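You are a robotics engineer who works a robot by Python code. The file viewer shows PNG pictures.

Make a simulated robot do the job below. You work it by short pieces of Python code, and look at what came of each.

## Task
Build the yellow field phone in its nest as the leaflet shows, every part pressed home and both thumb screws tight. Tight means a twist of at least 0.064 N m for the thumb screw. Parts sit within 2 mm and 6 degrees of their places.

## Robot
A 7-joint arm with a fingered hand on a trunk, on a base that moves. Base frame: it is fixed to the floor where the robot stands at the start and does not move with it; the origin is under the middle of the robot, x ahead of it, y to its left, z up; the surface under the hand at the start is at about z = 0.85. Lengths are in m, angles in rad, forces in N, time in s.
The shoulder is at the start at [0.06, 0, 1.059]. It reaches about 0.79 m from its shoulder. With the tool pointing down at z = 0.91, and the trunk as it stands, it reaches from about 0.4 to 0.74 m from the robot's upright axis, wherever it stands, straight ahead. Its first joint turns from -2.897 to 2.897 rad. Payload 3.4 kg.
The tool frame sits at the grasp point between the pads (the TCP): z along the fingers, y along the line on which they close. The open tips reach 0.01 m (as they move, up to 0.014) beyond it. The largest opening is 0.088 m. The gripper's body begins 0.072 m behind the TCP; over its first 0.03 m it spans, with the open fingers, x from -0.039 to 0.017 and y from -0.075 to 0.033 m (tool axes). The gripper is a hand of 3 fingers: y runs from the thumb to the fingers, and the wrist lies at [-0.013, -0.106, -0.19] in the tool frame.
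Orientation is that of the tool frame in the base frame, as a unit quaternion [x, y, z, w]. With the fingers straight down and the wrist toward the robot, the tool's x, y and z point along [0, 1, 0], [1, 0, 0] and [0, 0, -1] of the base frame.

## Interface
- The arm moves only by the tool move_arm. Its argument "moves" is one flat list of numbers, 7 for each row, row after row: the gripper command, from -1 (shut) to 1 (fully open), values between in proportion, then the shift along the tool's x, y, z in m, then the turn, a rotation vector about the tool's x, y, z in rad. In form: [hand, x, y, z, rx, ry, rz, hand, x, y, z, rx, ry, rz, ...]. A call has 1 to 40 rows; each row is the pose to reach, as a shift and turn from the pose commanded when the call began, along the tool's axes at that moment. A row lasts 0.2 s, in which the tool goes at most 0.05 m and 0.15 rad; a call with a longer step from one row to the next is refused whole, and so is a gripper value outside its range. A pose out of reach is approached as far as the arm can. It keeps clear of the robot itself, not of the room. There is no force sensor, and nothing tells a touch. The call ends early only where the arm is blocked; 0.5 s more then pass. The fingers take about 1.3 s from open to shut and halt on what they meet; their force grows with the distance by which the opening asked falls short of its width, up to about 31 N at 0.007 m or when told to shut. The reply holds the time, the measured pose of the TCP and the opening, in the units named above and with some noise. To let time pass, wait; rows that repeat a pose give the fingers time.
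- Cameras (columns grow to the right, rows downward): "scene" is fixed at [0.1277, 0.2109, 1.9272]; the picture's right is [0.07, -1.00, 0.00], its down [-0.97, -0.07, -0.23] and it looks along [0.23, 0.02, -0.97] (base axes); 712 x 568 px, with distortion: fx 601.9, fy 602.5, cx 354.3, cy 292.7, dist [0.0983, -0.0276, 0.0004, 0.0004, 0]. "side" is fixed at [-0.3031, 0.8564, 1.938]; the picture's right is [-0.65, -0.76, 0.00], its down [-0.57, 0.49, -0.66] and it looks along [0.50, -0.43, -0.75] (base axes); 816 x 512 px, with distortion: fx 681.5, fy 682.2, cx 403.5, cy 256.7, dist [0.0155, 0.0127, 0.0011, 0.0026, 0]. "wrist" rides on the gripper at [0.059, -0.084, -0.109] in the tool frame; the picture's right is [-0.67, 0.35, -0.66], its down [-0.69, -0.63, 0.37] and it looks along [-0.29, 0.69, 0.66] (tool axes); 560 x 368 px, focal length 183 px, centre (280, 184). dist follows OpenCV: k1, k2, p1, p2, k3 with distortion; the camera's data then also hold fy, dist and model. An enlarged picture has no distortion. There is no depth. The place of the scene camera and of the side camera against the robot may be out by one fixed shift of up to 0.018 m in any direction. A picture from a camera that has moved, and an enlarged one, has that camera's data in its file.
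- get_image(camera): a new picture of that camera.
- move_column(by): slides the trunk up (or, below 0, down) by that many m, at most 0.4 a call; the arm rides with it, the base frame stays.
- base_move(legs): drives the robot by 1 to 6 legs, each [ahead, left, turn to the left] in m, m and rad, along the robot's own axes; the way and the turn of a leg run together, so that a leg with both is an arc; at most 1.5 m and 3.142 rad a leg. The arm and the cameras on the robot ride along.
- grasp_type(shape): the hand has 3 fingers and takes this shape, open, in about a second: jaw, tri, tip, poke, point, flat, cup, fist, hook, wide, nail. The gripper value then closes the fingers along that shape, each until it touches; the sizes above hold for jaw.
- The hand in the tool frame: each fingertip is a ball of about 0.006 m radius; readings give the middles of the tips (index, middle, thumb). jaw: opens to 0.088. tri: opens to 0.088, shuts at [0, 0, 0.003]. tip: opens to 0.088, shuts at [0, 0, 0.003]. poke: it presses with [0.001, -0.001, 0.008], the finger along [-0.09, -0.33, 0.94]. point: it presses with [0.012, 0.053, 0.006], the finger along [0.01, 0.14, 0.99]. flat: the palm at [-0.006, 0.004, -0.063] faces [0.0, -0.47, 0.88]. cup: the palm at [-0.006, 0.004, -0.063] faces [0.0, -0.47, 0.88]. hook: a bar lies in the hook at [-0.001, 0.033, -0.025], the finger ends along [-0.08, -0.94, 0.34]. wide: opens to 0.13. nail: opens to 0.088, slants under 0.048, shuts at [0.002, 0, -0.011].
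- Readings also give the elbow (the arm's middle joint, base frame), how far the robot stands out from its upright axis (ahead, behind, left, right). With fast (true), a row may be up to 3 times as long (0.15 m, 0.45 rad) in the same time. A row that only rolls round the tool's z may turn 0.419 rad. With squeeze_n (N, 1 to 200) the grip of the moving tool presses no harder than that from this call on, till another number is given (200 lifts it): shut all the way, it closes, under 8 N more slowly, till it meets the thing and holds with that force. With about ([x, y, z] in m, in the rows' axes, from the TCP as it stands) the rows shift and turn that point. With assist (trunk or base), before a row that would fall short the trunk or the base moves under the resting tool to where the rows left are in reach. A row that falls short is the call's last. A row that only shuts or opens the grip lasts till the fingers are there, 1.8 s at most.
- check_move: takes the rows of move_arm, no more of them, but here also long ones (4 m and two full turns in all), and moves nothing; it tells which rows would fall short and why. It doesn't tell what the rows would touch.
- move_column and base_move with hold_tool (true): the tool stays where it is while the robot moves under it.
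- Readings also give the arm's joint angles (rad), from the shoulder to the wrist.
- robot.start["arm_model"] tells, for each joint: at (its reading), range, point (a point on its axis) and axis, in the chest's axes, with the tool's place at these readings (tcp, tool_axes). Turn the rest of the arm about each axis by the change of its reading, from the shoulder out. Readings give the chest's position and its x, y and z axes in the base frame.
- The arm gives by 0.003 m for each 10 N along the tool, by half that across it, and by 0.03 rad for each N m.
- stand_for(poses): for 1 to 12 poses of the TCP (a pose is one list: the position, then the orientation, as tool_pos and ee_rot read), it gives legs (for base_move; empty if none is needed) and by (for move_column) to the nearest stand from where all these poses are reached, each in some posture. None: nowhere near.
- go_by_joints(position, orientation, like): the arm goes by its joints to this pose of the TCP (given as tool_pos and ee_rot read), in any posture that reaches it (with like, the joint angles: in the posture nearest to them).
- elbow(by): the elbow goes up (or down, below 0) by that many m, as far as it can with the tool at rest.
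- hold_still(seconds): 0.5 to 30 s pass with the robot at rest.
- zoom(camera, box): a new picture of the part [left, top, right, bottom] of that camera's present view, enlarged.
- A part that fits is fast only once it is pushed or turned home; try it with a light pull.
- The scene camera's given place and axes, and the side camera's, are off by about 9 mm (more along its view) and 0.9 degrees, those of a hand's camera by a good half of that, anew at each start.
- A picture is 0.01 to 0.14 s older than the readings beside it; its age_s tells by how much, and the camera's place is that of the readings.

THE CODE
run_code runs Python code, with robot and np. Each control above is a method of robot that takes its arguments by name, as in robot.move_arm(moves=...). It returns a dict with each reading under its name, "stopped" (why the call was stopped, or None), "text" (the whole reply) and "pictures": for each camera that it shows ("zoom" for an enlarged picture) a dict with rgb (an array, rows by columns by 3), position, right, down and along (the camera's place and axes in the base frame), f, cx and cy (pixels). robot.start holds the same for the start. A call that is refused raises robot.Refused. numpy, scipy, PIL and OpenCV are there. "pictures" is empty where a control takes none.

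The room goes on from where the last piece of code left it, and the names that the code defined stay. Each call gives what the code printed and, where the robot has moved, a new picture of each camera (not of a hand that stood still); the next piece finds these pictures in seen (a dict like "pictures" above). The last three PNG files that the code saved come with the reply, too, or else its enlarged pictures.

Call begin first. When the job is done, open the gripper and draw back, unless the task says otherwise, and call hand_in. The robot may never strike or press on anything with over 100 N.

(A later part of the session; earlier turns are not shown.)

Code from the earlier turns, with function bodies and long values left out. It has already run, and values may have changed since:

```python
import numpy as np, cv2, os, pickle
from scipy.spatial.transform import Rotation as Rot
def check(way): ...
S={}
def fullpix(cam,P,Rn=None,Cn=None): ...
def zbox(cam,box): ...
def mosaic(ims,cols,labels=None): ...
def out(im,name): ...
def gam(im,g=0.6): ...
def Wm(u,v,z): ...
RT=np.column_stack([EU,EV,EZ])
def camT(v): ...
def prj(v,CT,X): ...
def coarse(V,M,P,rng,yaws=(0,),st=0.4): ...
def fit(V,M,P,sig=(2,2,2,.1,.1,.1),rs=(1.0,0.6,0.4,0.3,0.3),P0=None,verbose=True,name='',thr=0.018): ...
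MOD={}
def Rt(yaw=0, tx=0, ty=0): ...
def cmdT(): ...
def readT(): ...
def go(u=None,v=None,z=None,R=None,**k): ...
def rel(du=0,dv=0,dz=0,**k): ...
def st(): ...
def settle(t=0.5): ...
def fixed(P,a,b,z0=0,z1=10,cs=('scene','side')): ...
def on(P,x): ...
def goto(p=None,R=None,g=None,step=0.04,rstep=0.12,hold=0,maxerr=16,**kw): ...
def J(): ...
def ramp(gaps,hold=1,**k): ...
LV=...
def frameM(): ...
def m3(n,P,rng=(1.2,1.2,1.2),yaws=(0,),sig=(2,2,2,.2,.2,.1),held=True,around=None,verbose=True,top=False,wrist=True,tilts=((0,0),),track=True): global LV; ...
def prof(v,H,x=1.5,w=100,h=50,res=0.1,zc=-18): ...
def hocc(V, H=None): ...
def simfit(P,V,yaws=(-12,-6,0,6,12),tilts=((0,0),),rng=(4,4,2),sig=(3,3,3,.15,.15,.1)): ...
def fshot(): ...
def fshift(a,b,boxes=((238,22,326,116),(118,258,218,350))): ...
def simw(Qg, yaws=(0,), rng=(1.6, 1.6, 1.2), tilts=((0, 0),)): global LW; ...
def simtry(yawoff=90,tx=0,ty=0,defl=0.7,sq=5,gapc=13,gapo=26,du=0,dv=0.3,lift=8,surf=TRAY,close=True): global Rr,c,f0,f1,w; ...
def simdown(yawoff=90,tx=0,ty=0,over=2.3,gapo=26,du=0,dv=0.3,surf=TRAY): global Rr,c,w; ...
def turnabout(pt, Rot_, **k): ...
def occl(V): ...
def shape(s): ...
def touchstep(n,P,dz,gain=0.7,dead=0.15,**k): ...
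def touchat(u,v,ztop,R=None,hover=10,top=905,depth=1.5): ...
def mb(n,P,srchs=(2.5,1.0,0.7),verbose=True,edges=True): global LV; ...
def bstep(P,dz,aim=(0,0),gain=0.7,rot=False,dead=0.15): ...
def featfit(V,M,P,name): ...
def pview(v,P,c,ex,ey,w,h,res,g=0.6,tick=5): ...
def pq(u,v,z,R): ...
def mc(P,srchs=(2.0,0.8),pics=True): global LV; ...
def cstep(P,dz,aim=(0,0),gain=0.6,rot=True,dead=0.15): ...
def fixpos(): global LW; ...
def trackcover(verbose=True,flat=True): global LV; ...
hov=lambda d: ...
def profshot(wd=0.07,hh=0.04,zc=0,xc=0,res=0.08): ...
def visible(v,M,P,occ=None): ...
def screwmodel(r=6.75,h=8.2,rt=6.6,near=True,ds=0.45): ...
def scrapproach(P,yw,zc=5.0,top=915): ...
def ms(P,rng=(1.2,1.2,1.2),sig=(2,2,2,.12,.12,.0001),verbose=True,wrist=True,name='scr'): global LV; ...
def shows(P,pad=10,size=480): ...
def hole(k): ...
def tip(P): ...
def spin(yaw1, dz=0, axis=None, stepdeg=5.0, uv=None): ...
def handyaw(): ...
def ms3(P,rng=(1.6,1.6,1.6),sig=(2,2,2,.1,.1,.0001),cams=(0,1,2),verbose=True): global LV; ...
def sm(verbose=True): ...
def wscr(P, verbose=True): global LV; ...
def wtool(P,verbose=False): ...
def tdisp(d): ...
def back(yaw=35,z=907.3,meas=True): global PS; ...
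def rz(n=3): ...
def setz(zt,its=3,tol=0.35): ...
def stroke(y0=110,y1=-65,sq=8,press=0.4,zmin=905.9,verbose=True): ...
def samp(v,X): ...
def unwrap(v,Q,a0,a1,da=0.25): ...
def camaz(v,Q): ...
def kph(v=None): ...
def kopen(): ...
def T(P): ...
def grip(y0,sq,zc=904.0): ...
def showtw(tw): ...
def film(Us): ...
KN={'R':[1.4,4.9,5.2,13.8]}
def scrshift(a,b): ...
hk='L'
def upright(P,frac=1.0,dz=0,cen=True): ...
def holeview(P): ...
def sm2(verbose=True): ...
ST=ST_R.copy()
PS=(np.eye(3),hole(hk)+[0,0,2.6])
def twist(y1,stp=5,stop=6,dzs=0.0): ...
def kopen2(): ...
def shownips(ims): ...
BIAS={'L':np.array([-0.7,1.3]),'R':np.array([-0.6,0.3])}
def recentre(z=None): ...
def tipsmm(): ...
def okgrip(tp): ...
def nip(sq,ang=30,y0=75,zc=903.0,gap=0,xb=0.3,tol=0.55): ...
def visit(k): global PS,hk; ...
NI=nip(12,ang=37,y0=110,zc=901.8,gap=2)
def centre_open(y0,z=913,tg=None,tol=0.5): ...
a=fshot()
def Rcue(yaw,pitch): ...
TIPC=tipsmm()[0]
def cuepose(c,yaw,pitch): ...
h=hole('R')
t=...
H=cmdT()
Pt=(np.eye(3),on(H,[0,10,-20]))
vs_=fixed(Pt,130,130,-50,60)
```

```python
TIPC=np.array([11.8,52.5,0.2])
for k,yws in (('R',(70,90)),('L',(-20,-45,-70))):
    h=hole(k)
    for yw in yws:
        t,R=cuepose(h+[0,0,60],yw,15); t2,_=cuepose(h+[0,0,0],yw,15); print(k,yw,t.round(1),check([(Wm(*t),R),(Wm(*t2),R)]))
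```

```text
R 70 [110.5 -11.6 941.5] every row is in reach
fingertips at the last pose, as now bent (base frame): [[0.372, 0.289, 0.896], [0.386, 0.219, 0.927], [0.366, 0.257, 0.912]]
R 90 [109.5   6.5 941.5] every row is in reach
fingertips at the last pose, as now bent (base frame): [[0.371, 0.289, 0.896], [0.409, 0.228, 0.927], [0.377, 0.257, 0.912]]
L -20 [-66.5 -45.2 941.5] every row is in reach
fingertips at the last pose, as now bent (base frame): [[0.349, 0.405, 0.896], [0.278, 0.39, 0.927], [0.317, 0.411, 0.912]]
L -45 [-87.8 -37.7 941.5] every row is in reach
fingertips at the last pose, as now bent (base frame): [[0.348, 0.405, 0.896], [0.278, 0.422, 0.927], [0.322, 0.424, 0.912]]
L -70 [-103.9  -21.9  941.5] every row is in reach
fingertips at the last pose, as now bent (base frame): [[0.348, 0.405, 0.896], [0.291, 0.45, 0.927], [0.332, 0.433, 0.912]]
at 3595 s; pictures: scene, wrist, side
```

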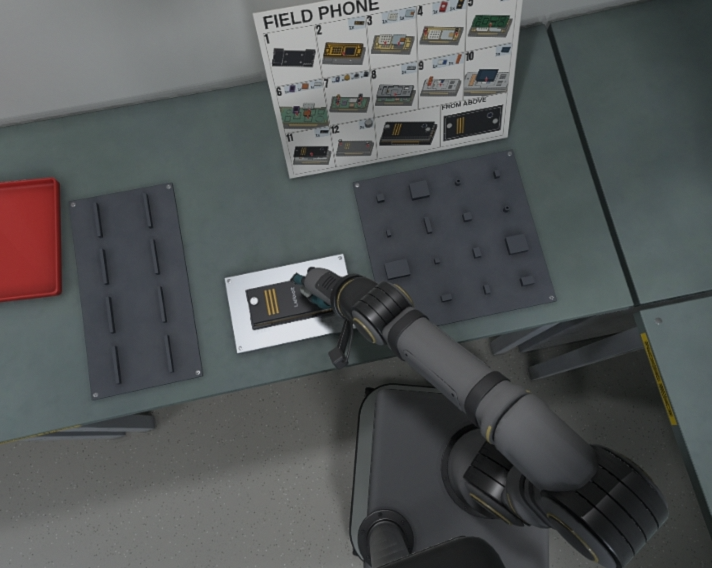

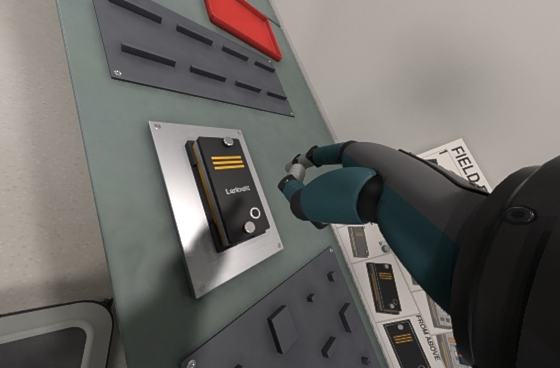

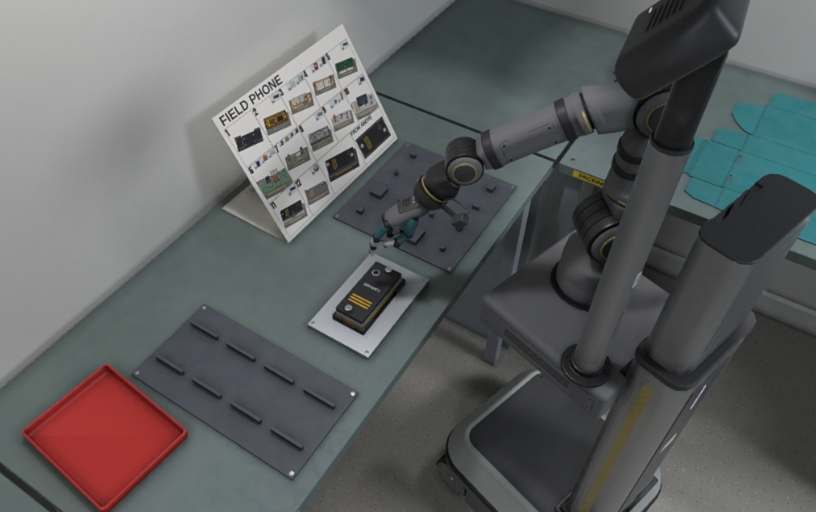

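```python
hk='R'; h=hole(hk); PS=(np.eye(3),h+[0,0,0.1]); CY,CP=90,15
t,R=cuepose(h+[1.5,-5,60],CY,CP); go(t[0],t[1],985,Rt(CY),step=0.02,rstep=0.08); go(*t,R,step=0.01,rstep=0.05)
t,R=cuepose(h+[1.5,-5,20],CY,CP); go(*t,R,step=0.005); settle(); st(); J()
def tipball(H=None):
    H=readT() if H is None else H; return on(H,tipsmm()[0])
def cueviews():
    Pc=(np.eye(3),PS[1]+[0,0,4]); V=fixed(Pc,26,26,-6,22); c=Wm(*(PS[1]+[0,0,10])); uv,_=fullpix('wrist',c[None]); x,y=uv[0]
    return V+[zbox('wrist',[x-47,y-31,x+47,y+31])]
def ballpix(v,c,r):
    CT=camT(v); e=c-CT[1]; e/=np.linalg.norm(e); a=np.cross(e,[0,0,1.]); a/=np.linalg.norm(a); b=np.cross(e,a); th=np.radians(np.arange(0,360,10))
    return prj(v,CT,c+r*(np.cos(th)[:,None]*a+np.sin(th)[:,None]*b))
def showcue(V,c,r=6.0,name='g.png',half=130,sc=2.2):
    ims=[]
    for v in V:
        CT=camT(v); m=prj(v,CT,(PS[1]+[0,0,10])[None])[0]; k=v.f/np.linalg.norm(PS[1]-CT[1]); s=18/k
        M=np.array([[s,0,300-s*m[0]],[0,s,300-s*m[1]]]); im=cv2.warpAffine(gam(v.rgb,0.65),M,(600,600),flags=cv2.INTER_CUBIC)
        th=np.radians(np.arange(0,360,7.5)); ring=prj(v,CT,PS[1]+np.stack([6.75*np.cos(th),6.75*np.sin(th),8.1+0*th],-1))
        for P_,col in ((ring,(0,255,255)),(ballpix(v,c,r),(255,60,60))):
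            for p in P_: q=M@np.r_[p,1]; cv2.circle(im,(int(round(q[0])),int(round(q[1]))),1,col,-1)
        ims.append(im)
    out(mosaic(ims,3),name)
CV=cueviews(); c=tipball(); print('ball-screw',(c-PS[1]).round(2)); showcue(CV,c)
```

```text
t 3602.5 cmd [111.01   1.46 901.51] read-cmd [ 1.6 -3.4  1.2] gap 80.7 tips [[11.3, 52.7, 0.4], [-7.8, -5.5, -48.6], [15.0, 25.5, -23.4]]
joints [-0.979, 0.48, -0.771, 2.049, 1.325, 1.339, -2.386]
ball-screw [ 2.88 -7.89 20.98]
at 3603 s; pictures: scene, wrist, side, g.png
```

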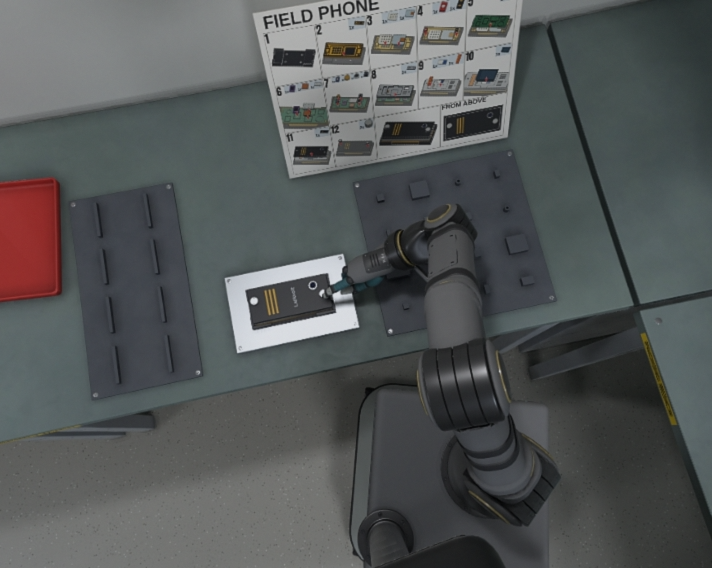

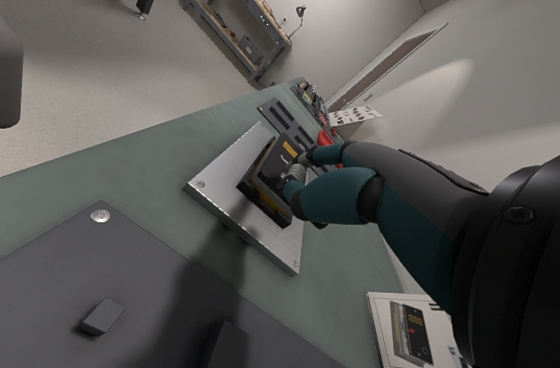

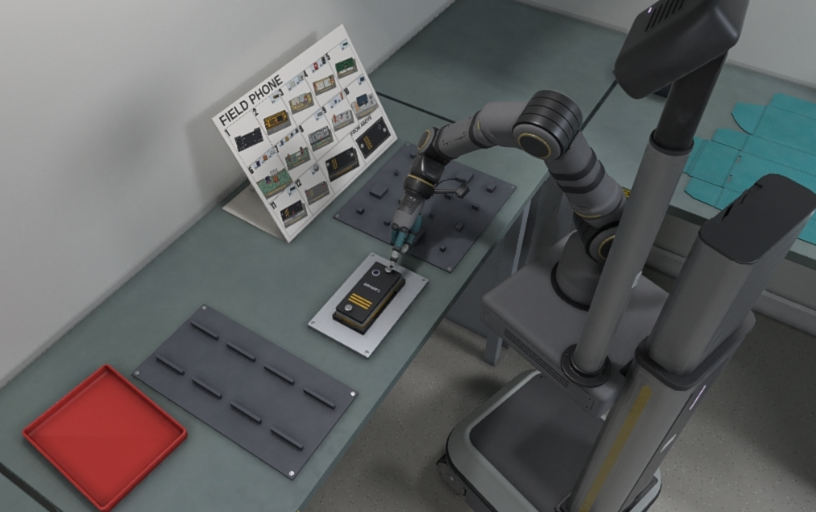

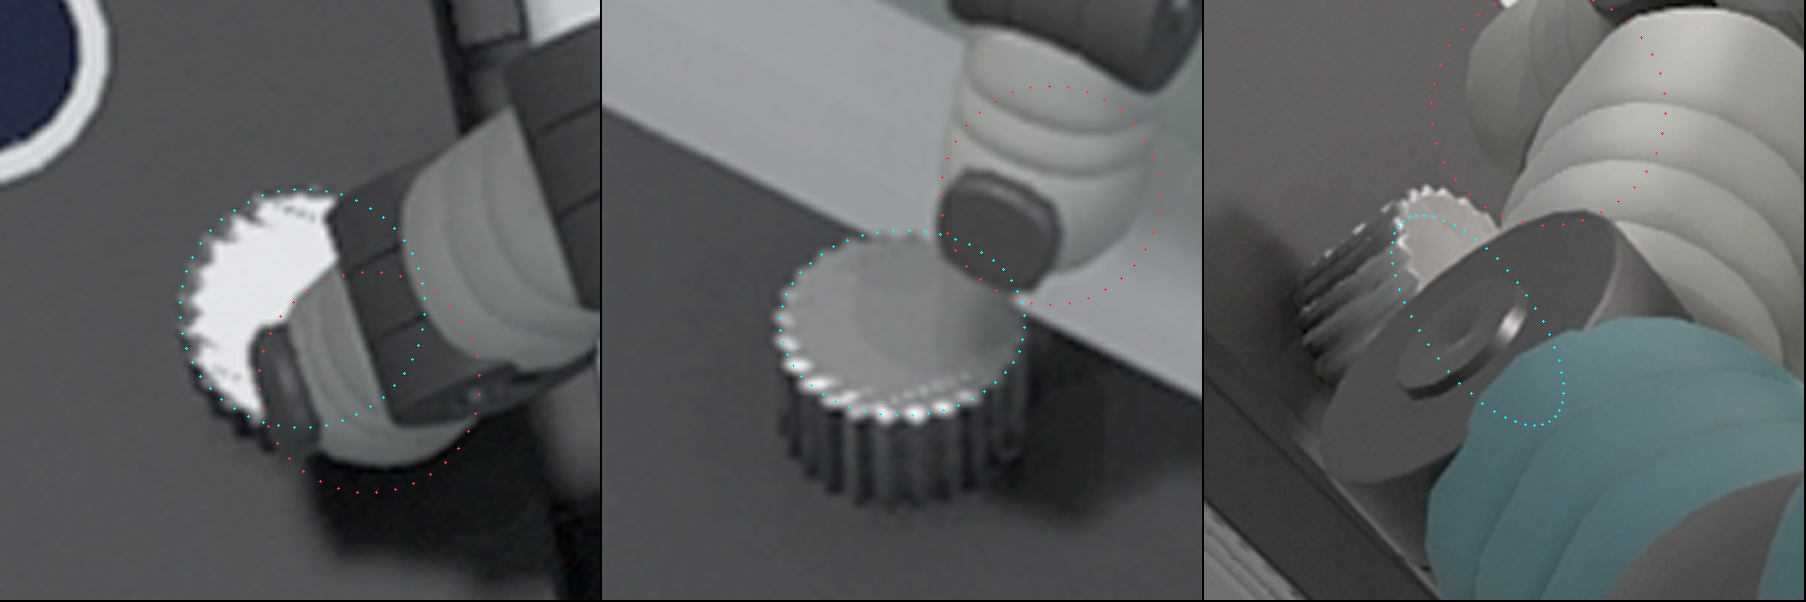

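```python
def ncrop(v):
    CT=camT(v); m=prj(v,CT,(PS[1]+[0,0,10])[None])[0]; k=v.f/np.linalg.norm(PS[1]-CT[1]); s=18/k
    M=np.array([[s,0,300-s*m[0]],[0,s,300-s*m[1]]]); return cv2.warpAffine(gam(v.rgb,0.65),M,(600,600),flags=cv2.INTER_CUBIC).astype(np.float32).mean(2),(lambda X:M@np.r_[prj(v,CT,np.array(X,float)[None])[0],1])
def mktemp(V,c,boxes):
    o=[]
    for v,(x0,y0,x1,y1) in zip(V,boxes):
        im,pf=ncrop(v); o.append((im[y0:y1,x0:x1].copy(),np.array([x0,y0])-pf(c)))
    return o
def trackball(V,c0,rng=70):
    from scipy.optimize import least_squares
    obs=[]; sc=[]
    for v,(tp,off) in zip(V,NT):
        im,pf=ncrop(v); p=pf(c0)+off; x0,y0=int(max(0,p[0]-rng)),int(max(0,p[1]-rng)); r_=cv2.matchTemplate(im[y0:int(p[1])+tp.shape[0]+rng,x0:int(p[0])+tp.shape[1]+rng],tp,cv2.TM_CCOEFF_NORMED)
        y,x=np.unravel_index(r_.argmax(),r_.shape); obs.append((pf,np.array([x+x0,y+y0])-off)); sc.append(round(float(r_.max()),2))
    f=lambda X:np.concatenate([(pf(X)-q)/18 for pf,q in obs]); s=least_squares(f,c0); return s.x,sc,round(float(np.abs(s.fun).max()),2)
c=PS[1]+[4.2,-6.8,20.6]; NT=mktemp(CV,c,[(268,315,400,440),(352,95,520,255)]); BOFF=c-tipball()
def cuelook(show=None):
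    global CV
    CV=cueviews(); c,sc,res=trackball(CV,tipball()+BOFF); C=cmdT(); e=readT()[1]-C[1]
    print('ball-screw',(c-PS[1]).round(2),sc,res,'| read-cmd',e.round(1),'tip',tipsmm()[0].round(1))
    if show: showcue(CV,c,5.3,show)
    return c-PS[1]
b=cuelook()
C=cmdT(); CP=12; R=Rcue(CY,CP); cc=on(C,TIPC); t=cc-(RT.T@R)@TIPC; go(*t,R,step=0.002,rstep=0.02); settle(); b=cuelook()
for i in range(4):
    d=np.array([2.5,-4.8,16.0])-b
    if np.linalg.norm(d)<0.5: break
    d*=0.9 if i==0 else 0.6; rel(du=d[0],dv=d[1],dz=d[2],step=0.001); settle(); b=cuelook()
b=cuelook('g.png')
```

```text
ball-screw [ 4.2 -6.8 20.6] [1.0, 1.0] 0.0 | read-cmd [ 1.6 -3.4  1.2] tip [11.3 52.7  0.4]
ball-screw [ 4.53 -6.44 19.69] [0.87, 1.0] 0.05 | read-cmd [ 2.6 -1.7  1.5] tip [11.3 52.7  0.4]
ball-screw [ 1.65 -4.63 16.86] [0.91, 0.99] 0.0 | read-cmd [ 0.1 -1.5  1.3] tip [11.3 52.7  0.4]
ball-screw [ 1.74 -4.89 16.34] [0.92, 0.99] 0.01 | read-cmd [-0.4 -1.7  1.4] tip [11.3 52.7  0.4]
ball-screw [ 1.73 -4.87 16.41] [0.91, 0.99] 0.02 | read-cmd [-0.9 -1.7  1.6] tip [11.3 52.7  0.4]
ball-screw [ 3.2  -4.25 15.68] [0.81, 0.99] 0.04 | read-cmd [ 1.7 -0.8  1.4] tip [11.3 52.7  0.4]
ball-screw [ 3.2  -4.25 15.68] [0.81, 0.99] 0.04 | read-cmd [ 1.7 -0.8  1.4] tip [11.3 52.7  0.4]
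at 3609 s; pictures: scene, wrist, side, g.png
```

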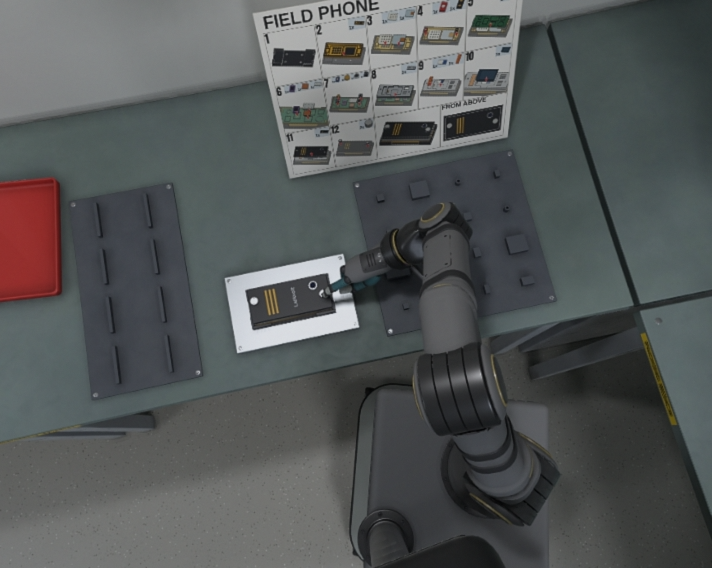

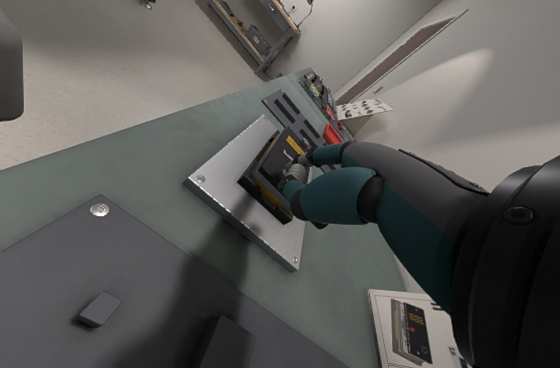

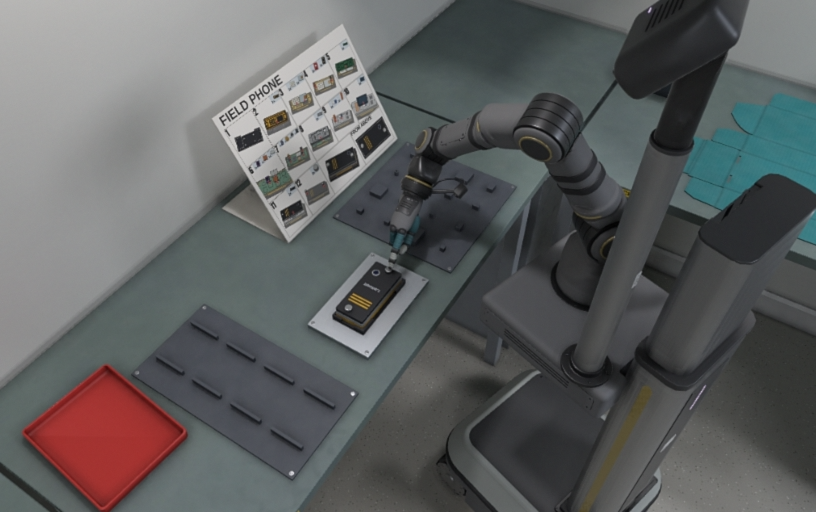

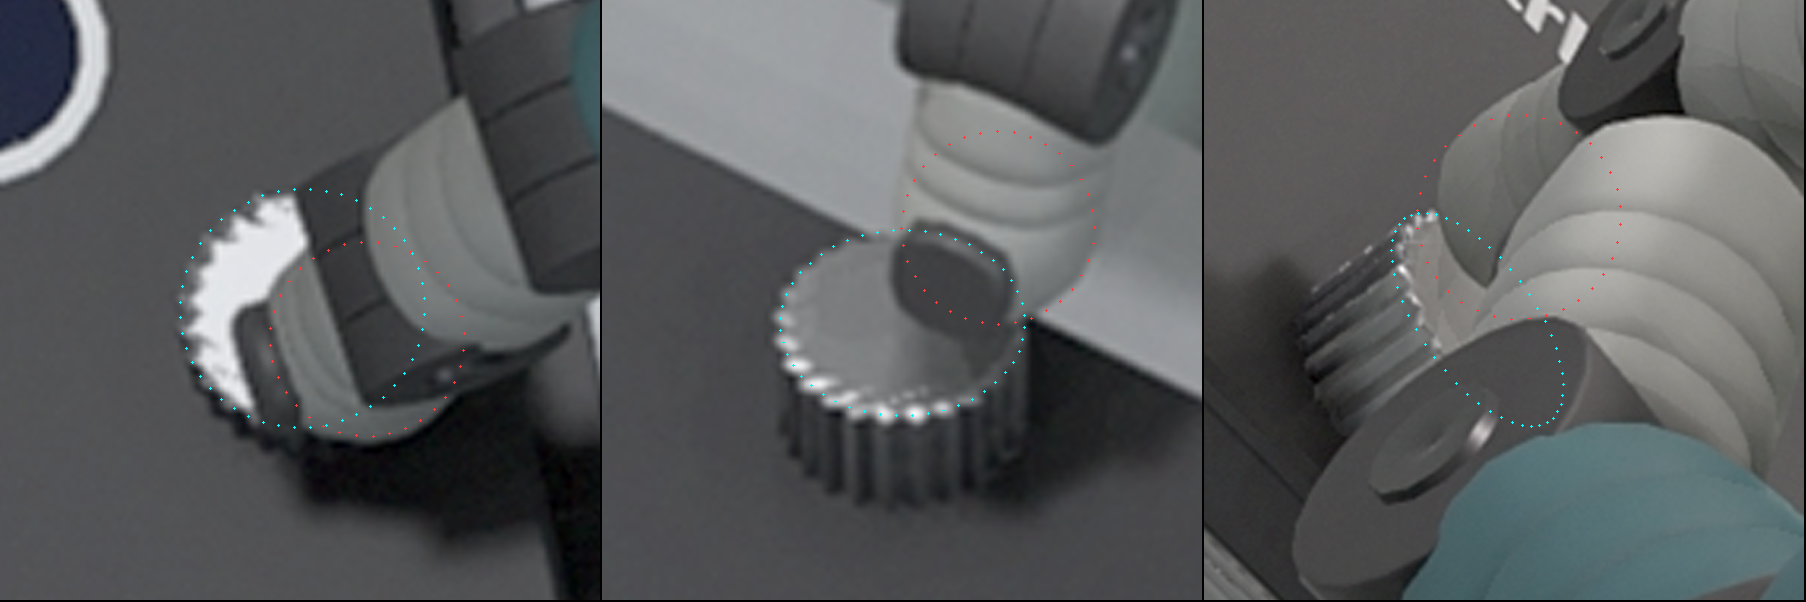

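```python
def kside(V):
    # knurl angle from the side camera, with the head's place taken from its outline
    v=V[1]; v.occ=[] if not hasattr(v,'occ') else v.occ
    az=camaz(v,PS); U=unwrap(v,PS,az-60,az+60)[:,:480]; th=az-60+np.arange(U.shape[1])*0.25
    p=U[75:115].astype(float).mean((0,2)); p=p-cv2.GaussianBlur(p[None],(0,0),30)[0]; wn=np.hanning(len(p))
    c=(p*wn*np.exp(-1j*24*np.radians(th))).sum()/wn.sum()
    # sideways place of the head from its two flanks
    e=np.array([-np.sin(np.radians(az)),np.cos(np.radians(az)),0]); s=np.arange(-9,9,0.05)
    X=np.stack([PS[1]+s[:,None]*e+[0,0,z] for z in np.arange(7.0,8.2,0.2)]); q=samp(v,X).astype(float).mean((0,2)); g=np.abs(np.gradient(cv2.GaussianBlur(q[None],(0,0),3)[0])); m=(s<-5)&(s>-8.5)
    sh=s[m][g[m].argmax()]; return round(float((-np.degrees(np.angle(c))/24)%15),1),round(float(abs(c)),1),round(float(sh),2)
rel(dv=-0.4,dz=-0.8,step=0.001); settle(); b=cuelook(); print(kside(CV))
def cuedir(beta): 
    f=np.array([-np.sin(np.radians(CY)),np.cos(np.radians(CY)),0]); return f*np.sin(np.radians(beta))+np.array([0,0,-np.cos(np.radians(beta))])
E0=np.mean([(settle(),readT()[1]-cmdT()[1])[1] for i in range(3)],0); print('E0',E0.round(2))
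def cuestep(ds,beta=30,dlat=0,show=None):
    f=cuedir(90); lat=np.array([-f[1],f[0],0]); d=cuedir(beta)*ds+lat*dlat; rel(du=d[0],dv=d[1],dz=d[2],step=0.001,maxerr=25); settle(); b=cuelook(show)
    e=readT()[1]-cmdT()[1]-E0; zt=cmdT()[0][:,2]; Fz=-(e@zt)/0.3
    print('     arm %.1f fwd %.1f | give along tool %.1f mm = %.0f N, across'%(b@lat,b@f,-(e@zt),Fz),(cmdT()[0].T@e)[:2].round(1),'knurl',kside(CV)); return b,Fz
for i in range(8):
    b,Fz=cuestep(1.5,beta=30 if i else 0,show='g.png')
    if Fz>19 or np.linalg.norm(b[:2])>6.6: break
```

```text
ball-screw [ 3.27 -4.62 15.24] [0.84, 0.99] 0.05 | read-cmd [ 1.8 -0.7  1.8] tip [11.3 52.7  0.4]
(8.9, 2.4, -6.8)
E0 [ 1.81 -0.68  1.8 ]
ball-screw [ 2.27 -4.88 13.42] [0.91, 0.96] 0.06 | read-cmd [ 0.  -0.4  1.8] tip [11.3 52.7  0.4]
     arm 4.9 fwd -2.3 | give along tool -0.4 mm = -1 N, across [-0.3  1.8] knurl (8.8, 2.5, -6.85)
ball-screw [ 1.43 -5.   12.19] [0.91, 0.96] 0.1 | read-cmd [ 0.4 -2.5  0.9] tip [12.3 52.7  0.2]
     arm 5.0 fwd -1.4 | give along tool -1.2 mm = -4 N, across [1.8 1.1] knurl (8.6, 2.9, -6.85)
ball-screw [ 0.84 -5.35 11.64] [0.91, 0.96] 0.08 | read-cmd [ 0.4 -0.8  0.9] tip [12.3 52.7  0.2]
     arm 5.3 fwd -0.8 | give along tool -1.2 mm = -4 N, across [0.2 1.1] knurl (8.4, 3.1, -6.8)
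ball-screw [ 0.31 -4.89 10.42] [0.81, 0.98] 0.04 | read-cmd [ 0.2 -2.6  2. ] tip [12.2 53.5 -0.3]
     arm 4.9 fwd -0.3 | give along tool -0.1 mm = -0 N, across [2.  1.6] knurl (5.5, 2.9, -7.2)
ball-screw [-0.69 -5.7  10.65] [0.98, 0.97] 0.09 | read-cmd [ 1.2 -0.8  3.3] tip [12.3 53.   0. ]
     arm 5.7 fwd 0.7 | give along tool 1.3 mm = 4 N, across [0.1 0.9] knurl (5.6, 2.9, -7.15)
ball-screw [-1.37 -5.58 10.38] [0.8, 0.95] 0.12 | read-cmd [ 0.1 -2.5  3.5] tip [11.6 52.1 -0.1]
     arm 5.6 fwd 1.4 | give along tool 1.3 mm = 4 N, across [1.8 2. ] knurl (5.2, 2.6, -7.2)
ball-screw [-1.93 -5.63 10.23] [0.8, 0.96] 0.08 | read-cmd [-0.1 -1.   5.1] tip [10.6 54.1  0.1]
     arm 5.6 fwd 1.9 | give along tool 2.8 mm = 9 N, across [0.4 2.5] knurl (4.8, 2.8, -7.2)
ball-screw [-1.51 -5.62  9.8 ] [0.94, 0.97] 0.09 | read-cmd [ 0.7 -0.9  6.1] tip [10.6 54.1  0.1]
     arm 5.6 fwd 1.5 | give along tool 4.0 mm = 13 N, across [0.3 2. ] knurl (5.0, 2.3, -7.2)
at 3621 s; pictures: scene, wrist, side, g.png
```

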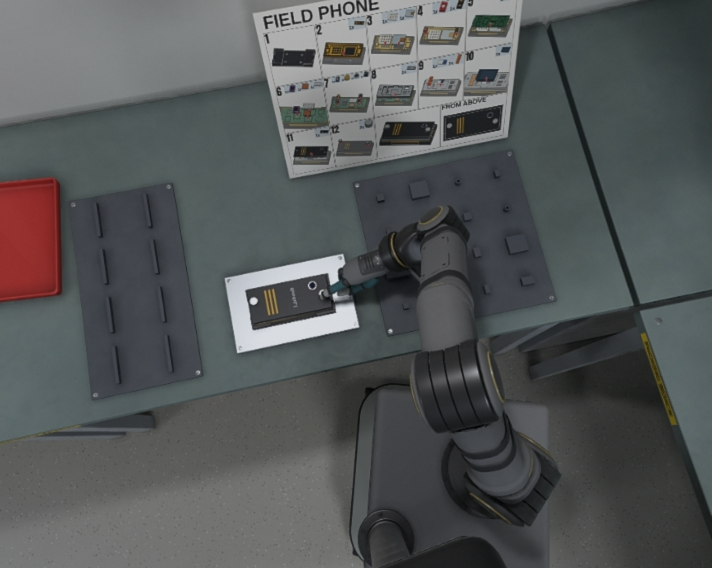

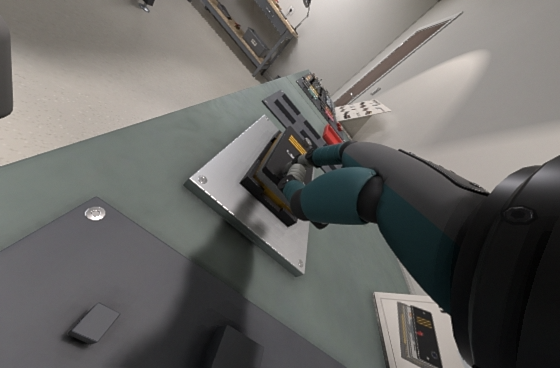

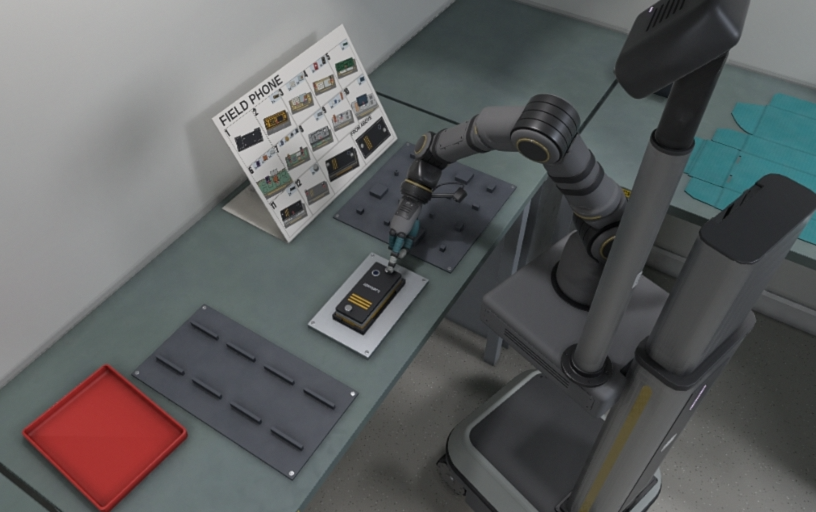

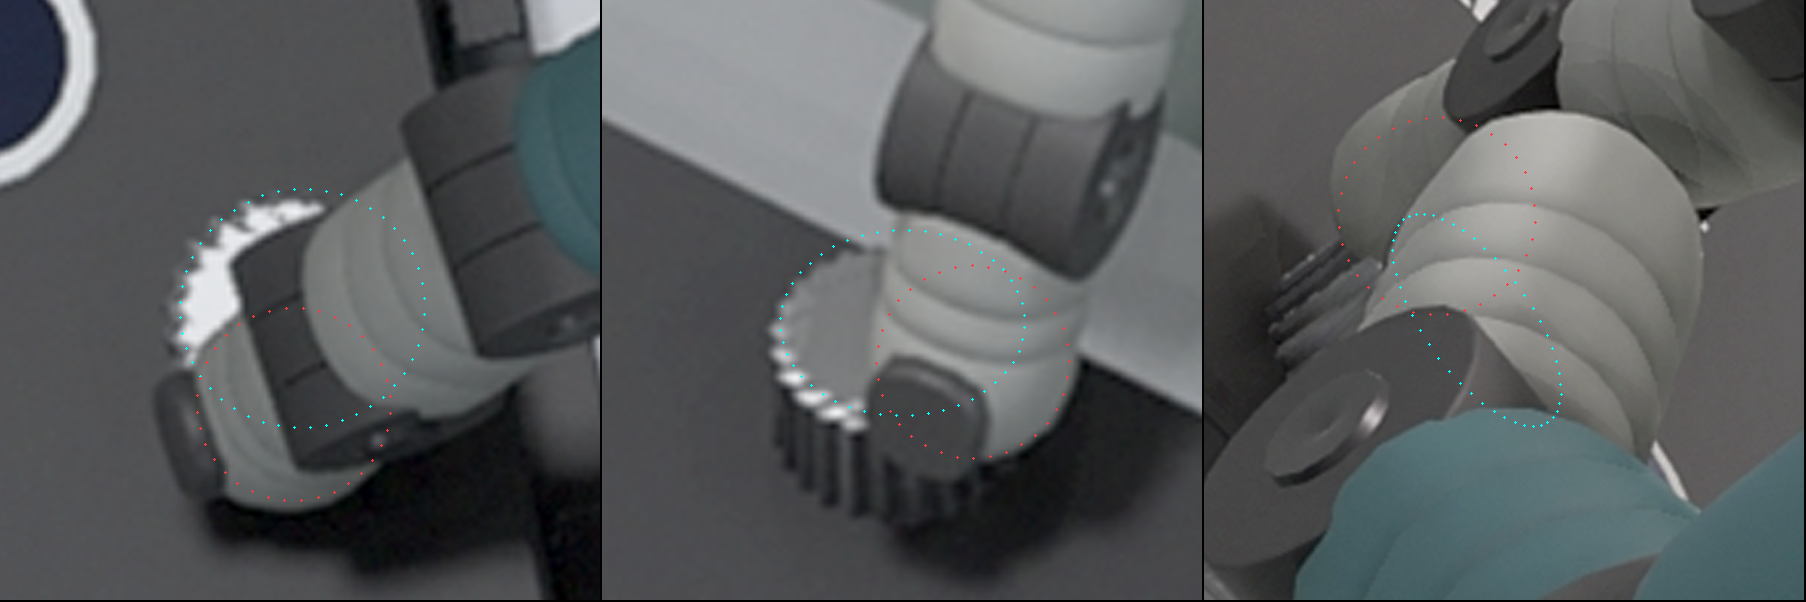

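```python
for i in range(6):
    b,Fz=cuestep(1.5,beta=28,dlat=-0.1,show='g.png')
    if Fz>34 or -b[1]>6.6 or -b[0]>3.8 or b[2]<8.3: break
```

```text
ball-screw [-2.22 -5.69  9.81] [0.84, 0.96] 0.03 | read-cmd [ 2.7 -2.5  6.3] tip [11.6 53.5 -1.1]
     arm 5.7 fwd 2.2 | give along tool 4.6 mm = 15 N, across [1.8 0.1] knurl (4.7, 2.1, -7.2)
ball-screw [-2.06 -5.56  9.47] [0.92, 0.97] 0.07 | read-cmd [ 3.5 -2.3  6.8] tip [11.7 53.7  0.3]
     arm 5.6 fwd 2.1 | give along tool 5.3 mm = 18 N, across [ 1.6 -0.6] knurl (4.4, 1.6, -7.2)
ball-screw [-2.34 -5.54  9.4 ] [0.88, 0.96] 0.06 | read-cmd [ 2.4 -3.1  8.9] tip [12.  52.9  0. ]
     arm 5.5 fwd 2.3 | give along tool 7.0 mm = 23 N, across [2.4 0.9] knurl (3.8, 1.5, -7.25)
ball-screw [-2.21 -5.33  9.13] [0.92, 0.97] 0.07 | read-cmd [ 2.7 -2.4 10.2] tip [10.5 51.9  0. ]
     arm 5.3 fwd 2.2 | give along tool 8.4 mm = 28 N, across [1.7 0.9] knurl (3.1, 0.7, -7.25)
ball-screw [-3.05 -5.36  9.29] [0.86, 0.96] 0.08 | read-cmd [ 3.6 -1.6 10. ] tip [10.5 52.4 -0.5]
     arm 5.4 fwd 3.0 | give along tool 8.4 mm = 28 N, across [ 0.9 -0. ] knurl (9.3, 0.4, -7.3)
ball-screw [-3.21 -5.28  9.14] [0.9, 0.97] 0.09 | read-cmd [ 3.4 -2.1 13.2] tip [12.7 51.9 -0.1]
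     arm 5.3 fwd 3.2 | give along tool 11.5 mm = 38 N, across [1.5 0.8] knurl (8.2, 0.9, -7.3)
at 3628 s; pictures: scene, wrist, side, g.png
```

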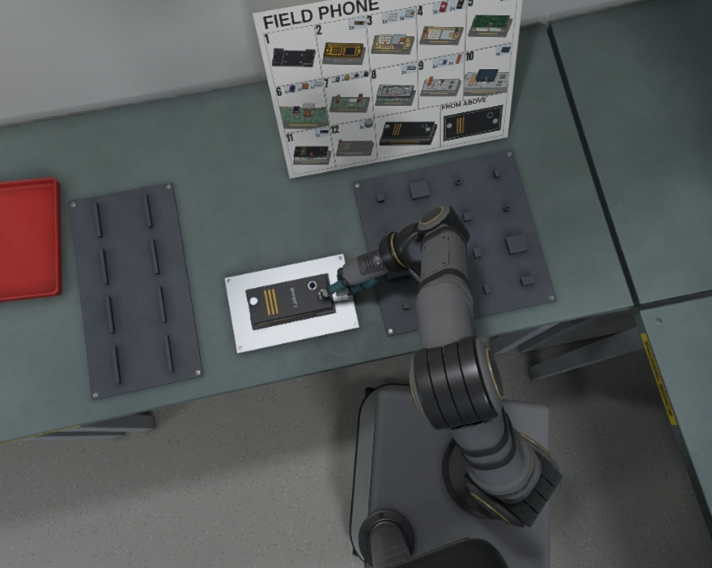

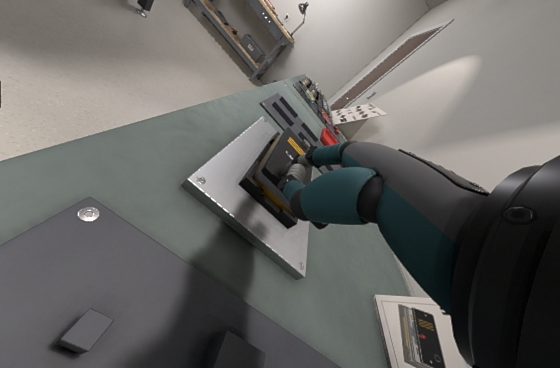

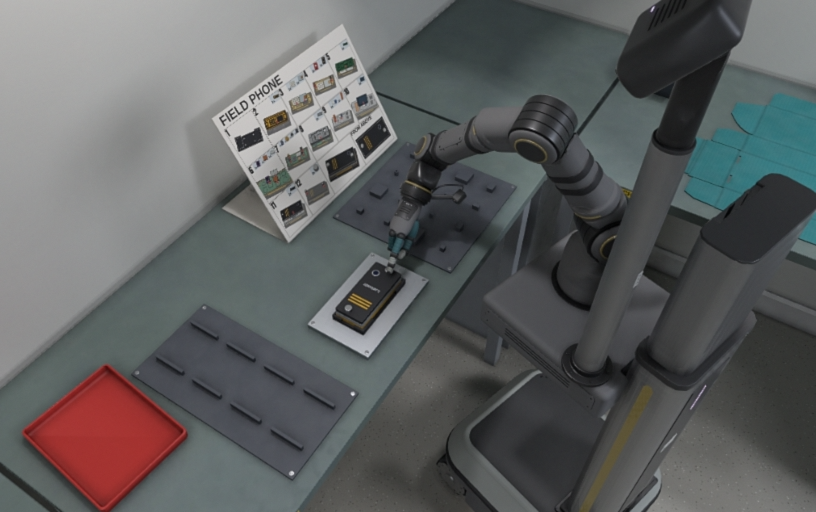

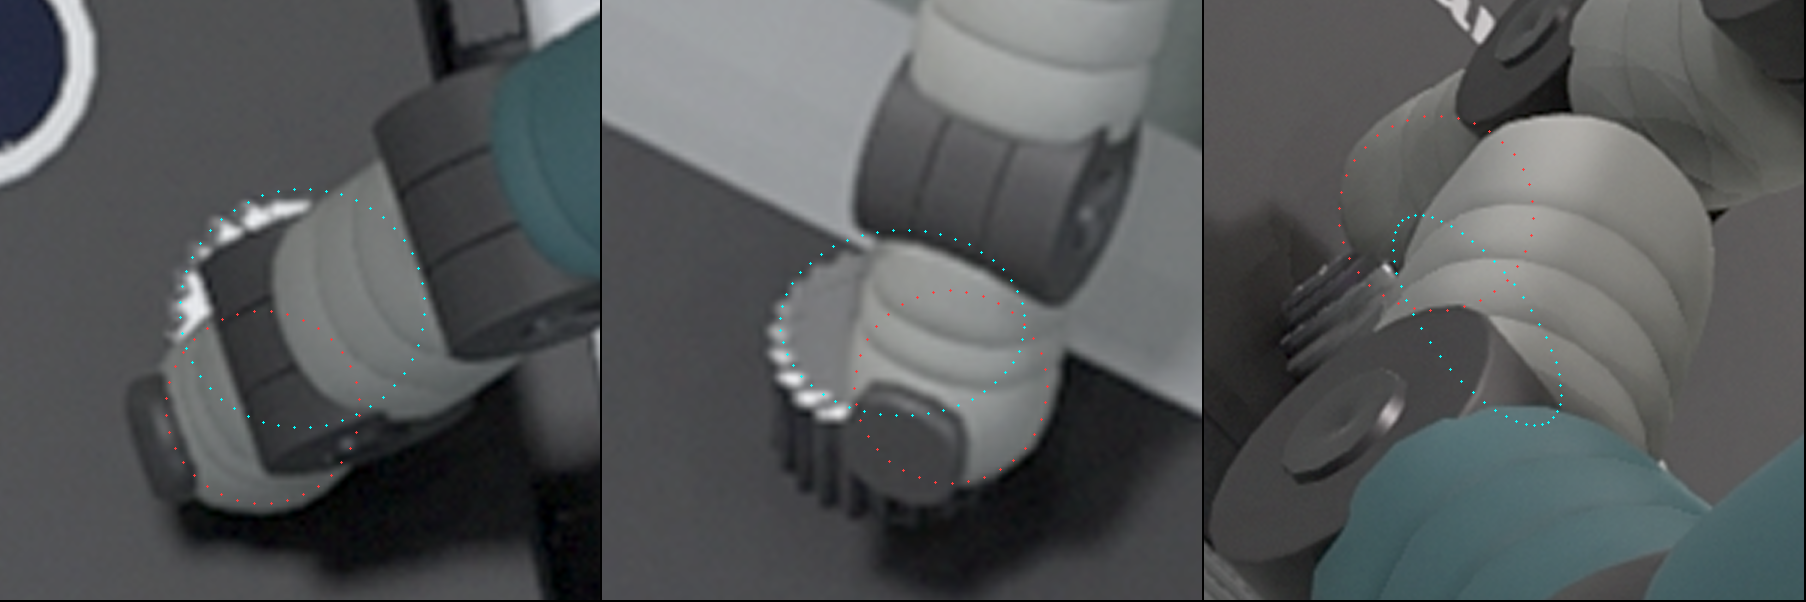

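```python
d=-cuedir(28)*15; rel(du=d[0],dv=d[1],dz=d[2],step=0.0015,maxerr=25); rel(dz=25,step=0.003); rel(du=15,step=0.005); settle()
def kfix(verbose=True):
    # knurl angle from the fixed cameras, head's place refitted
    global PS,LV
    LV=fixed(PS,24,24,-6,10); LV=occl(LV); Q=fit(LV,MOD['scr'],coarse(LV,MOD['scr'],PS,(1.5,1.5,0.4)),sig=(2,2,.2,.01,.01,.0001),name='scr',verbose=verbose); o=[]
    for v in LV:
        U=unwrap(v,Q,0,360)[:,:1440]; th=np.radians(np.arange(U.shape[1])*0.25); ring=U[38:46].astype(float).mean((0,2)); ring=ring-cv2.GaussianBlur(ring[None],(0,0),40)[0]
        c=(ring*np.exp(-1j*24*th)).mean(); o.append((round(float((-np.degrees(np.angle(c))/24)%15),1),round(float(abs(c)),1)))
    PS=(np.eye(3),Q[1].copy()); return o
print(kfix(),kfix(False),'earlier (wrist)',KN['R']); trackcover(); shows(PS)
```

```text
scr (58.86 -5.13 894.68 | -0.34 -0.27 yaw 0.00) ['scene 37/164 0.21', 'side 107/166 0.11'] sd [0.07 0.07 0.11]
[(11.7, 5.3), (12.8, 3.2)] [(12.1, 2.1), (12.4, 4.9)] earlier (wrist) [1.4, 4.9, 5.2, 13.8, 13.3, 12.0]
cover (-0.28 0.37 887.92 | -0.08 0.07 yaw 0.19) ['scene 11/11 0.02', 'side 11/11 0.02'] sd [0.03 0.03 0.05] [0.15 0.1  0.04]
at 3634 s; pictures: scene, wrist, side, a.png
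```

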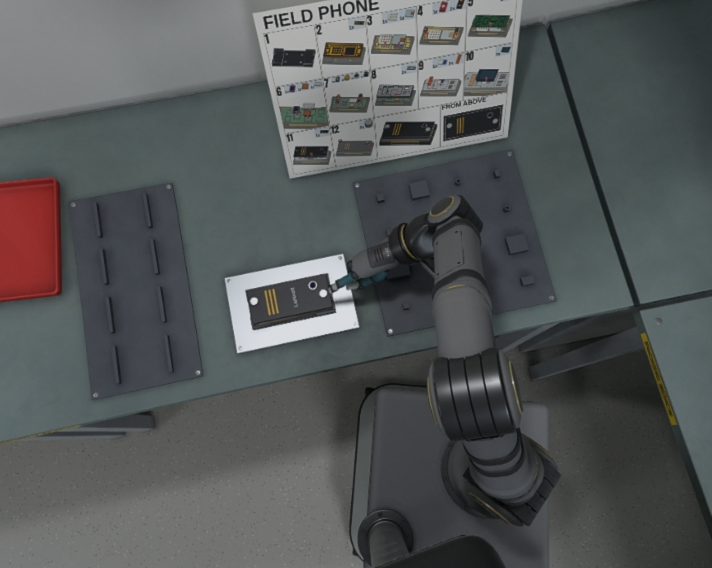

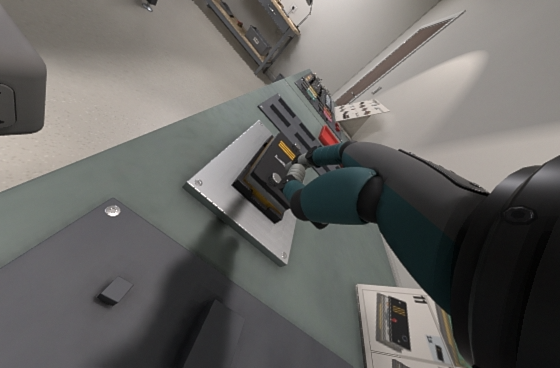

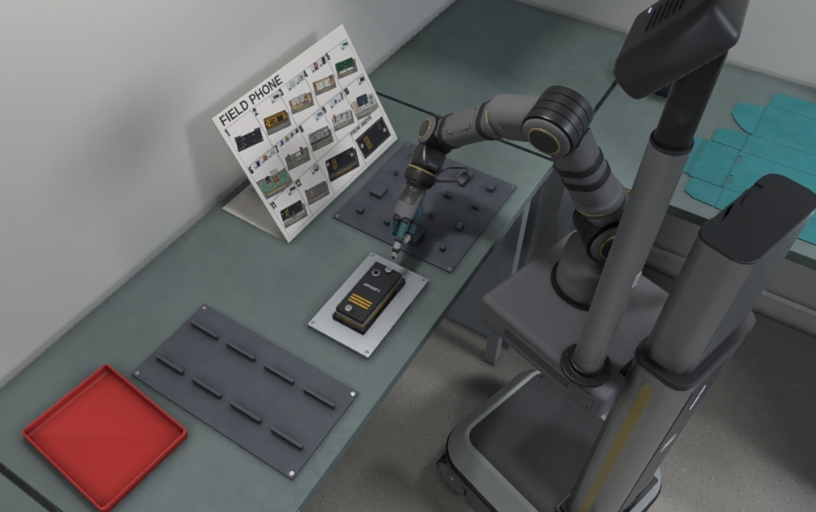

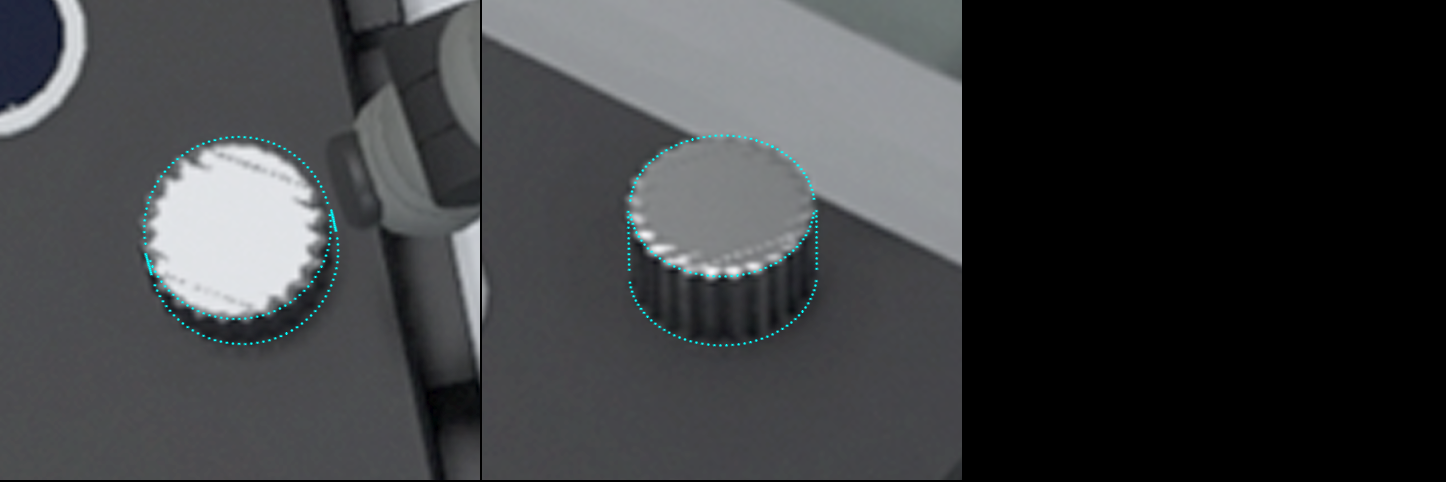

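```python
REF={'R':[v for v in LV]}
def cueplace(fwd,arm,z=13.5):
    global PS
    PS=(np.eye(3),hole(hk)+[0,0,0.1]); f=cuedir(90); lat=np.array([-f[1],f[0],0]); tg=f*fwd+lat*arm+[0,0,z]
    d=PS[1]+tg+[0,0,5]-(tipball()+BOFF); rel(du=d[0],dv=d[1],step=0.004); rel(dz=d[2],step=0.003); settle(); b=cuelook()
    for i in range(6):
        d=tg-b
        if np.linalg.norm(d[:2])<0.45 and abs(d[2])<1: break
        d*=np.array([0.6,0.6,0.7]); rel(du=d[0],dv=d[1],dz=d[2],step=0.001); settle(); b=cuelook()
    return b
b=cueplace(-3.6,4.7)
for i in range(4):
    rel(dz=-0.9,step=0.001); settle(); b=cuelook()
    if b[2]<11.6: break
E0=np.mean([(settle(),readT()[1]-cmdT()[1])[1] for i in range(3)],0); print('E0',E0.round(2)); showcue(CV,b+PS[1],5.3,'g.png')
```

```text
ball-screw [ 3.07 -8.28 16.41] [0.98, 1.0] 0.01 | read-cmd [ 1.1 -3.1  2.3] tip [11.  52.7  0.1]
ball-screw [ 3.91 -5.77 15.45] [0.98, 1.0] 0.01 | read-cmd [ 1.6 -2.5  1.1] tip [11.  52.7  0.1]
ball-screw [ 4.25 -5.13 13.51] [0.98, 1.0] 0.03 | read-cmd [ 2.4 -2.7  1.6] tip [11.  52.7  0.1]
ball-screw [ 3.34 -5.21 14.06] [0.98, 1.0] 0.01 | read-cmd [ 1.9 -3.3  2.5] tip [11.  52.7  0.1]
ball-screw [ 3.61 -4.5  12.65] [0.97, 0.99] 0.03 | read-cmd [ 1.3 -1.8  1.1] tip [11.  52.7  0.1]
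ball-screw [ 3.66 -4.72 12.32] [0.98, 0.98] 0.03 | read-cmd [ 1.3 -2.1  1.6] tip [11.  52.7  0.1]
ball-screw [ 2.99 -4.58 11.65] [0.87, 0.96] 0.11 | read-cmd [ 1.5 -2.7  2.6] tip [12.3 53.1  0.6]
ball-screw [ 3.46 -4.38 11.48] [0.96, 0.96] 0.14 | read-cmd [ 1.8 -1.1  1.9] tip [12.3 53.1  0.6]
E0 [ 1.73 -1.2   2.19]
at 3647 s; pictures: scene, wrist, side, g.png
```

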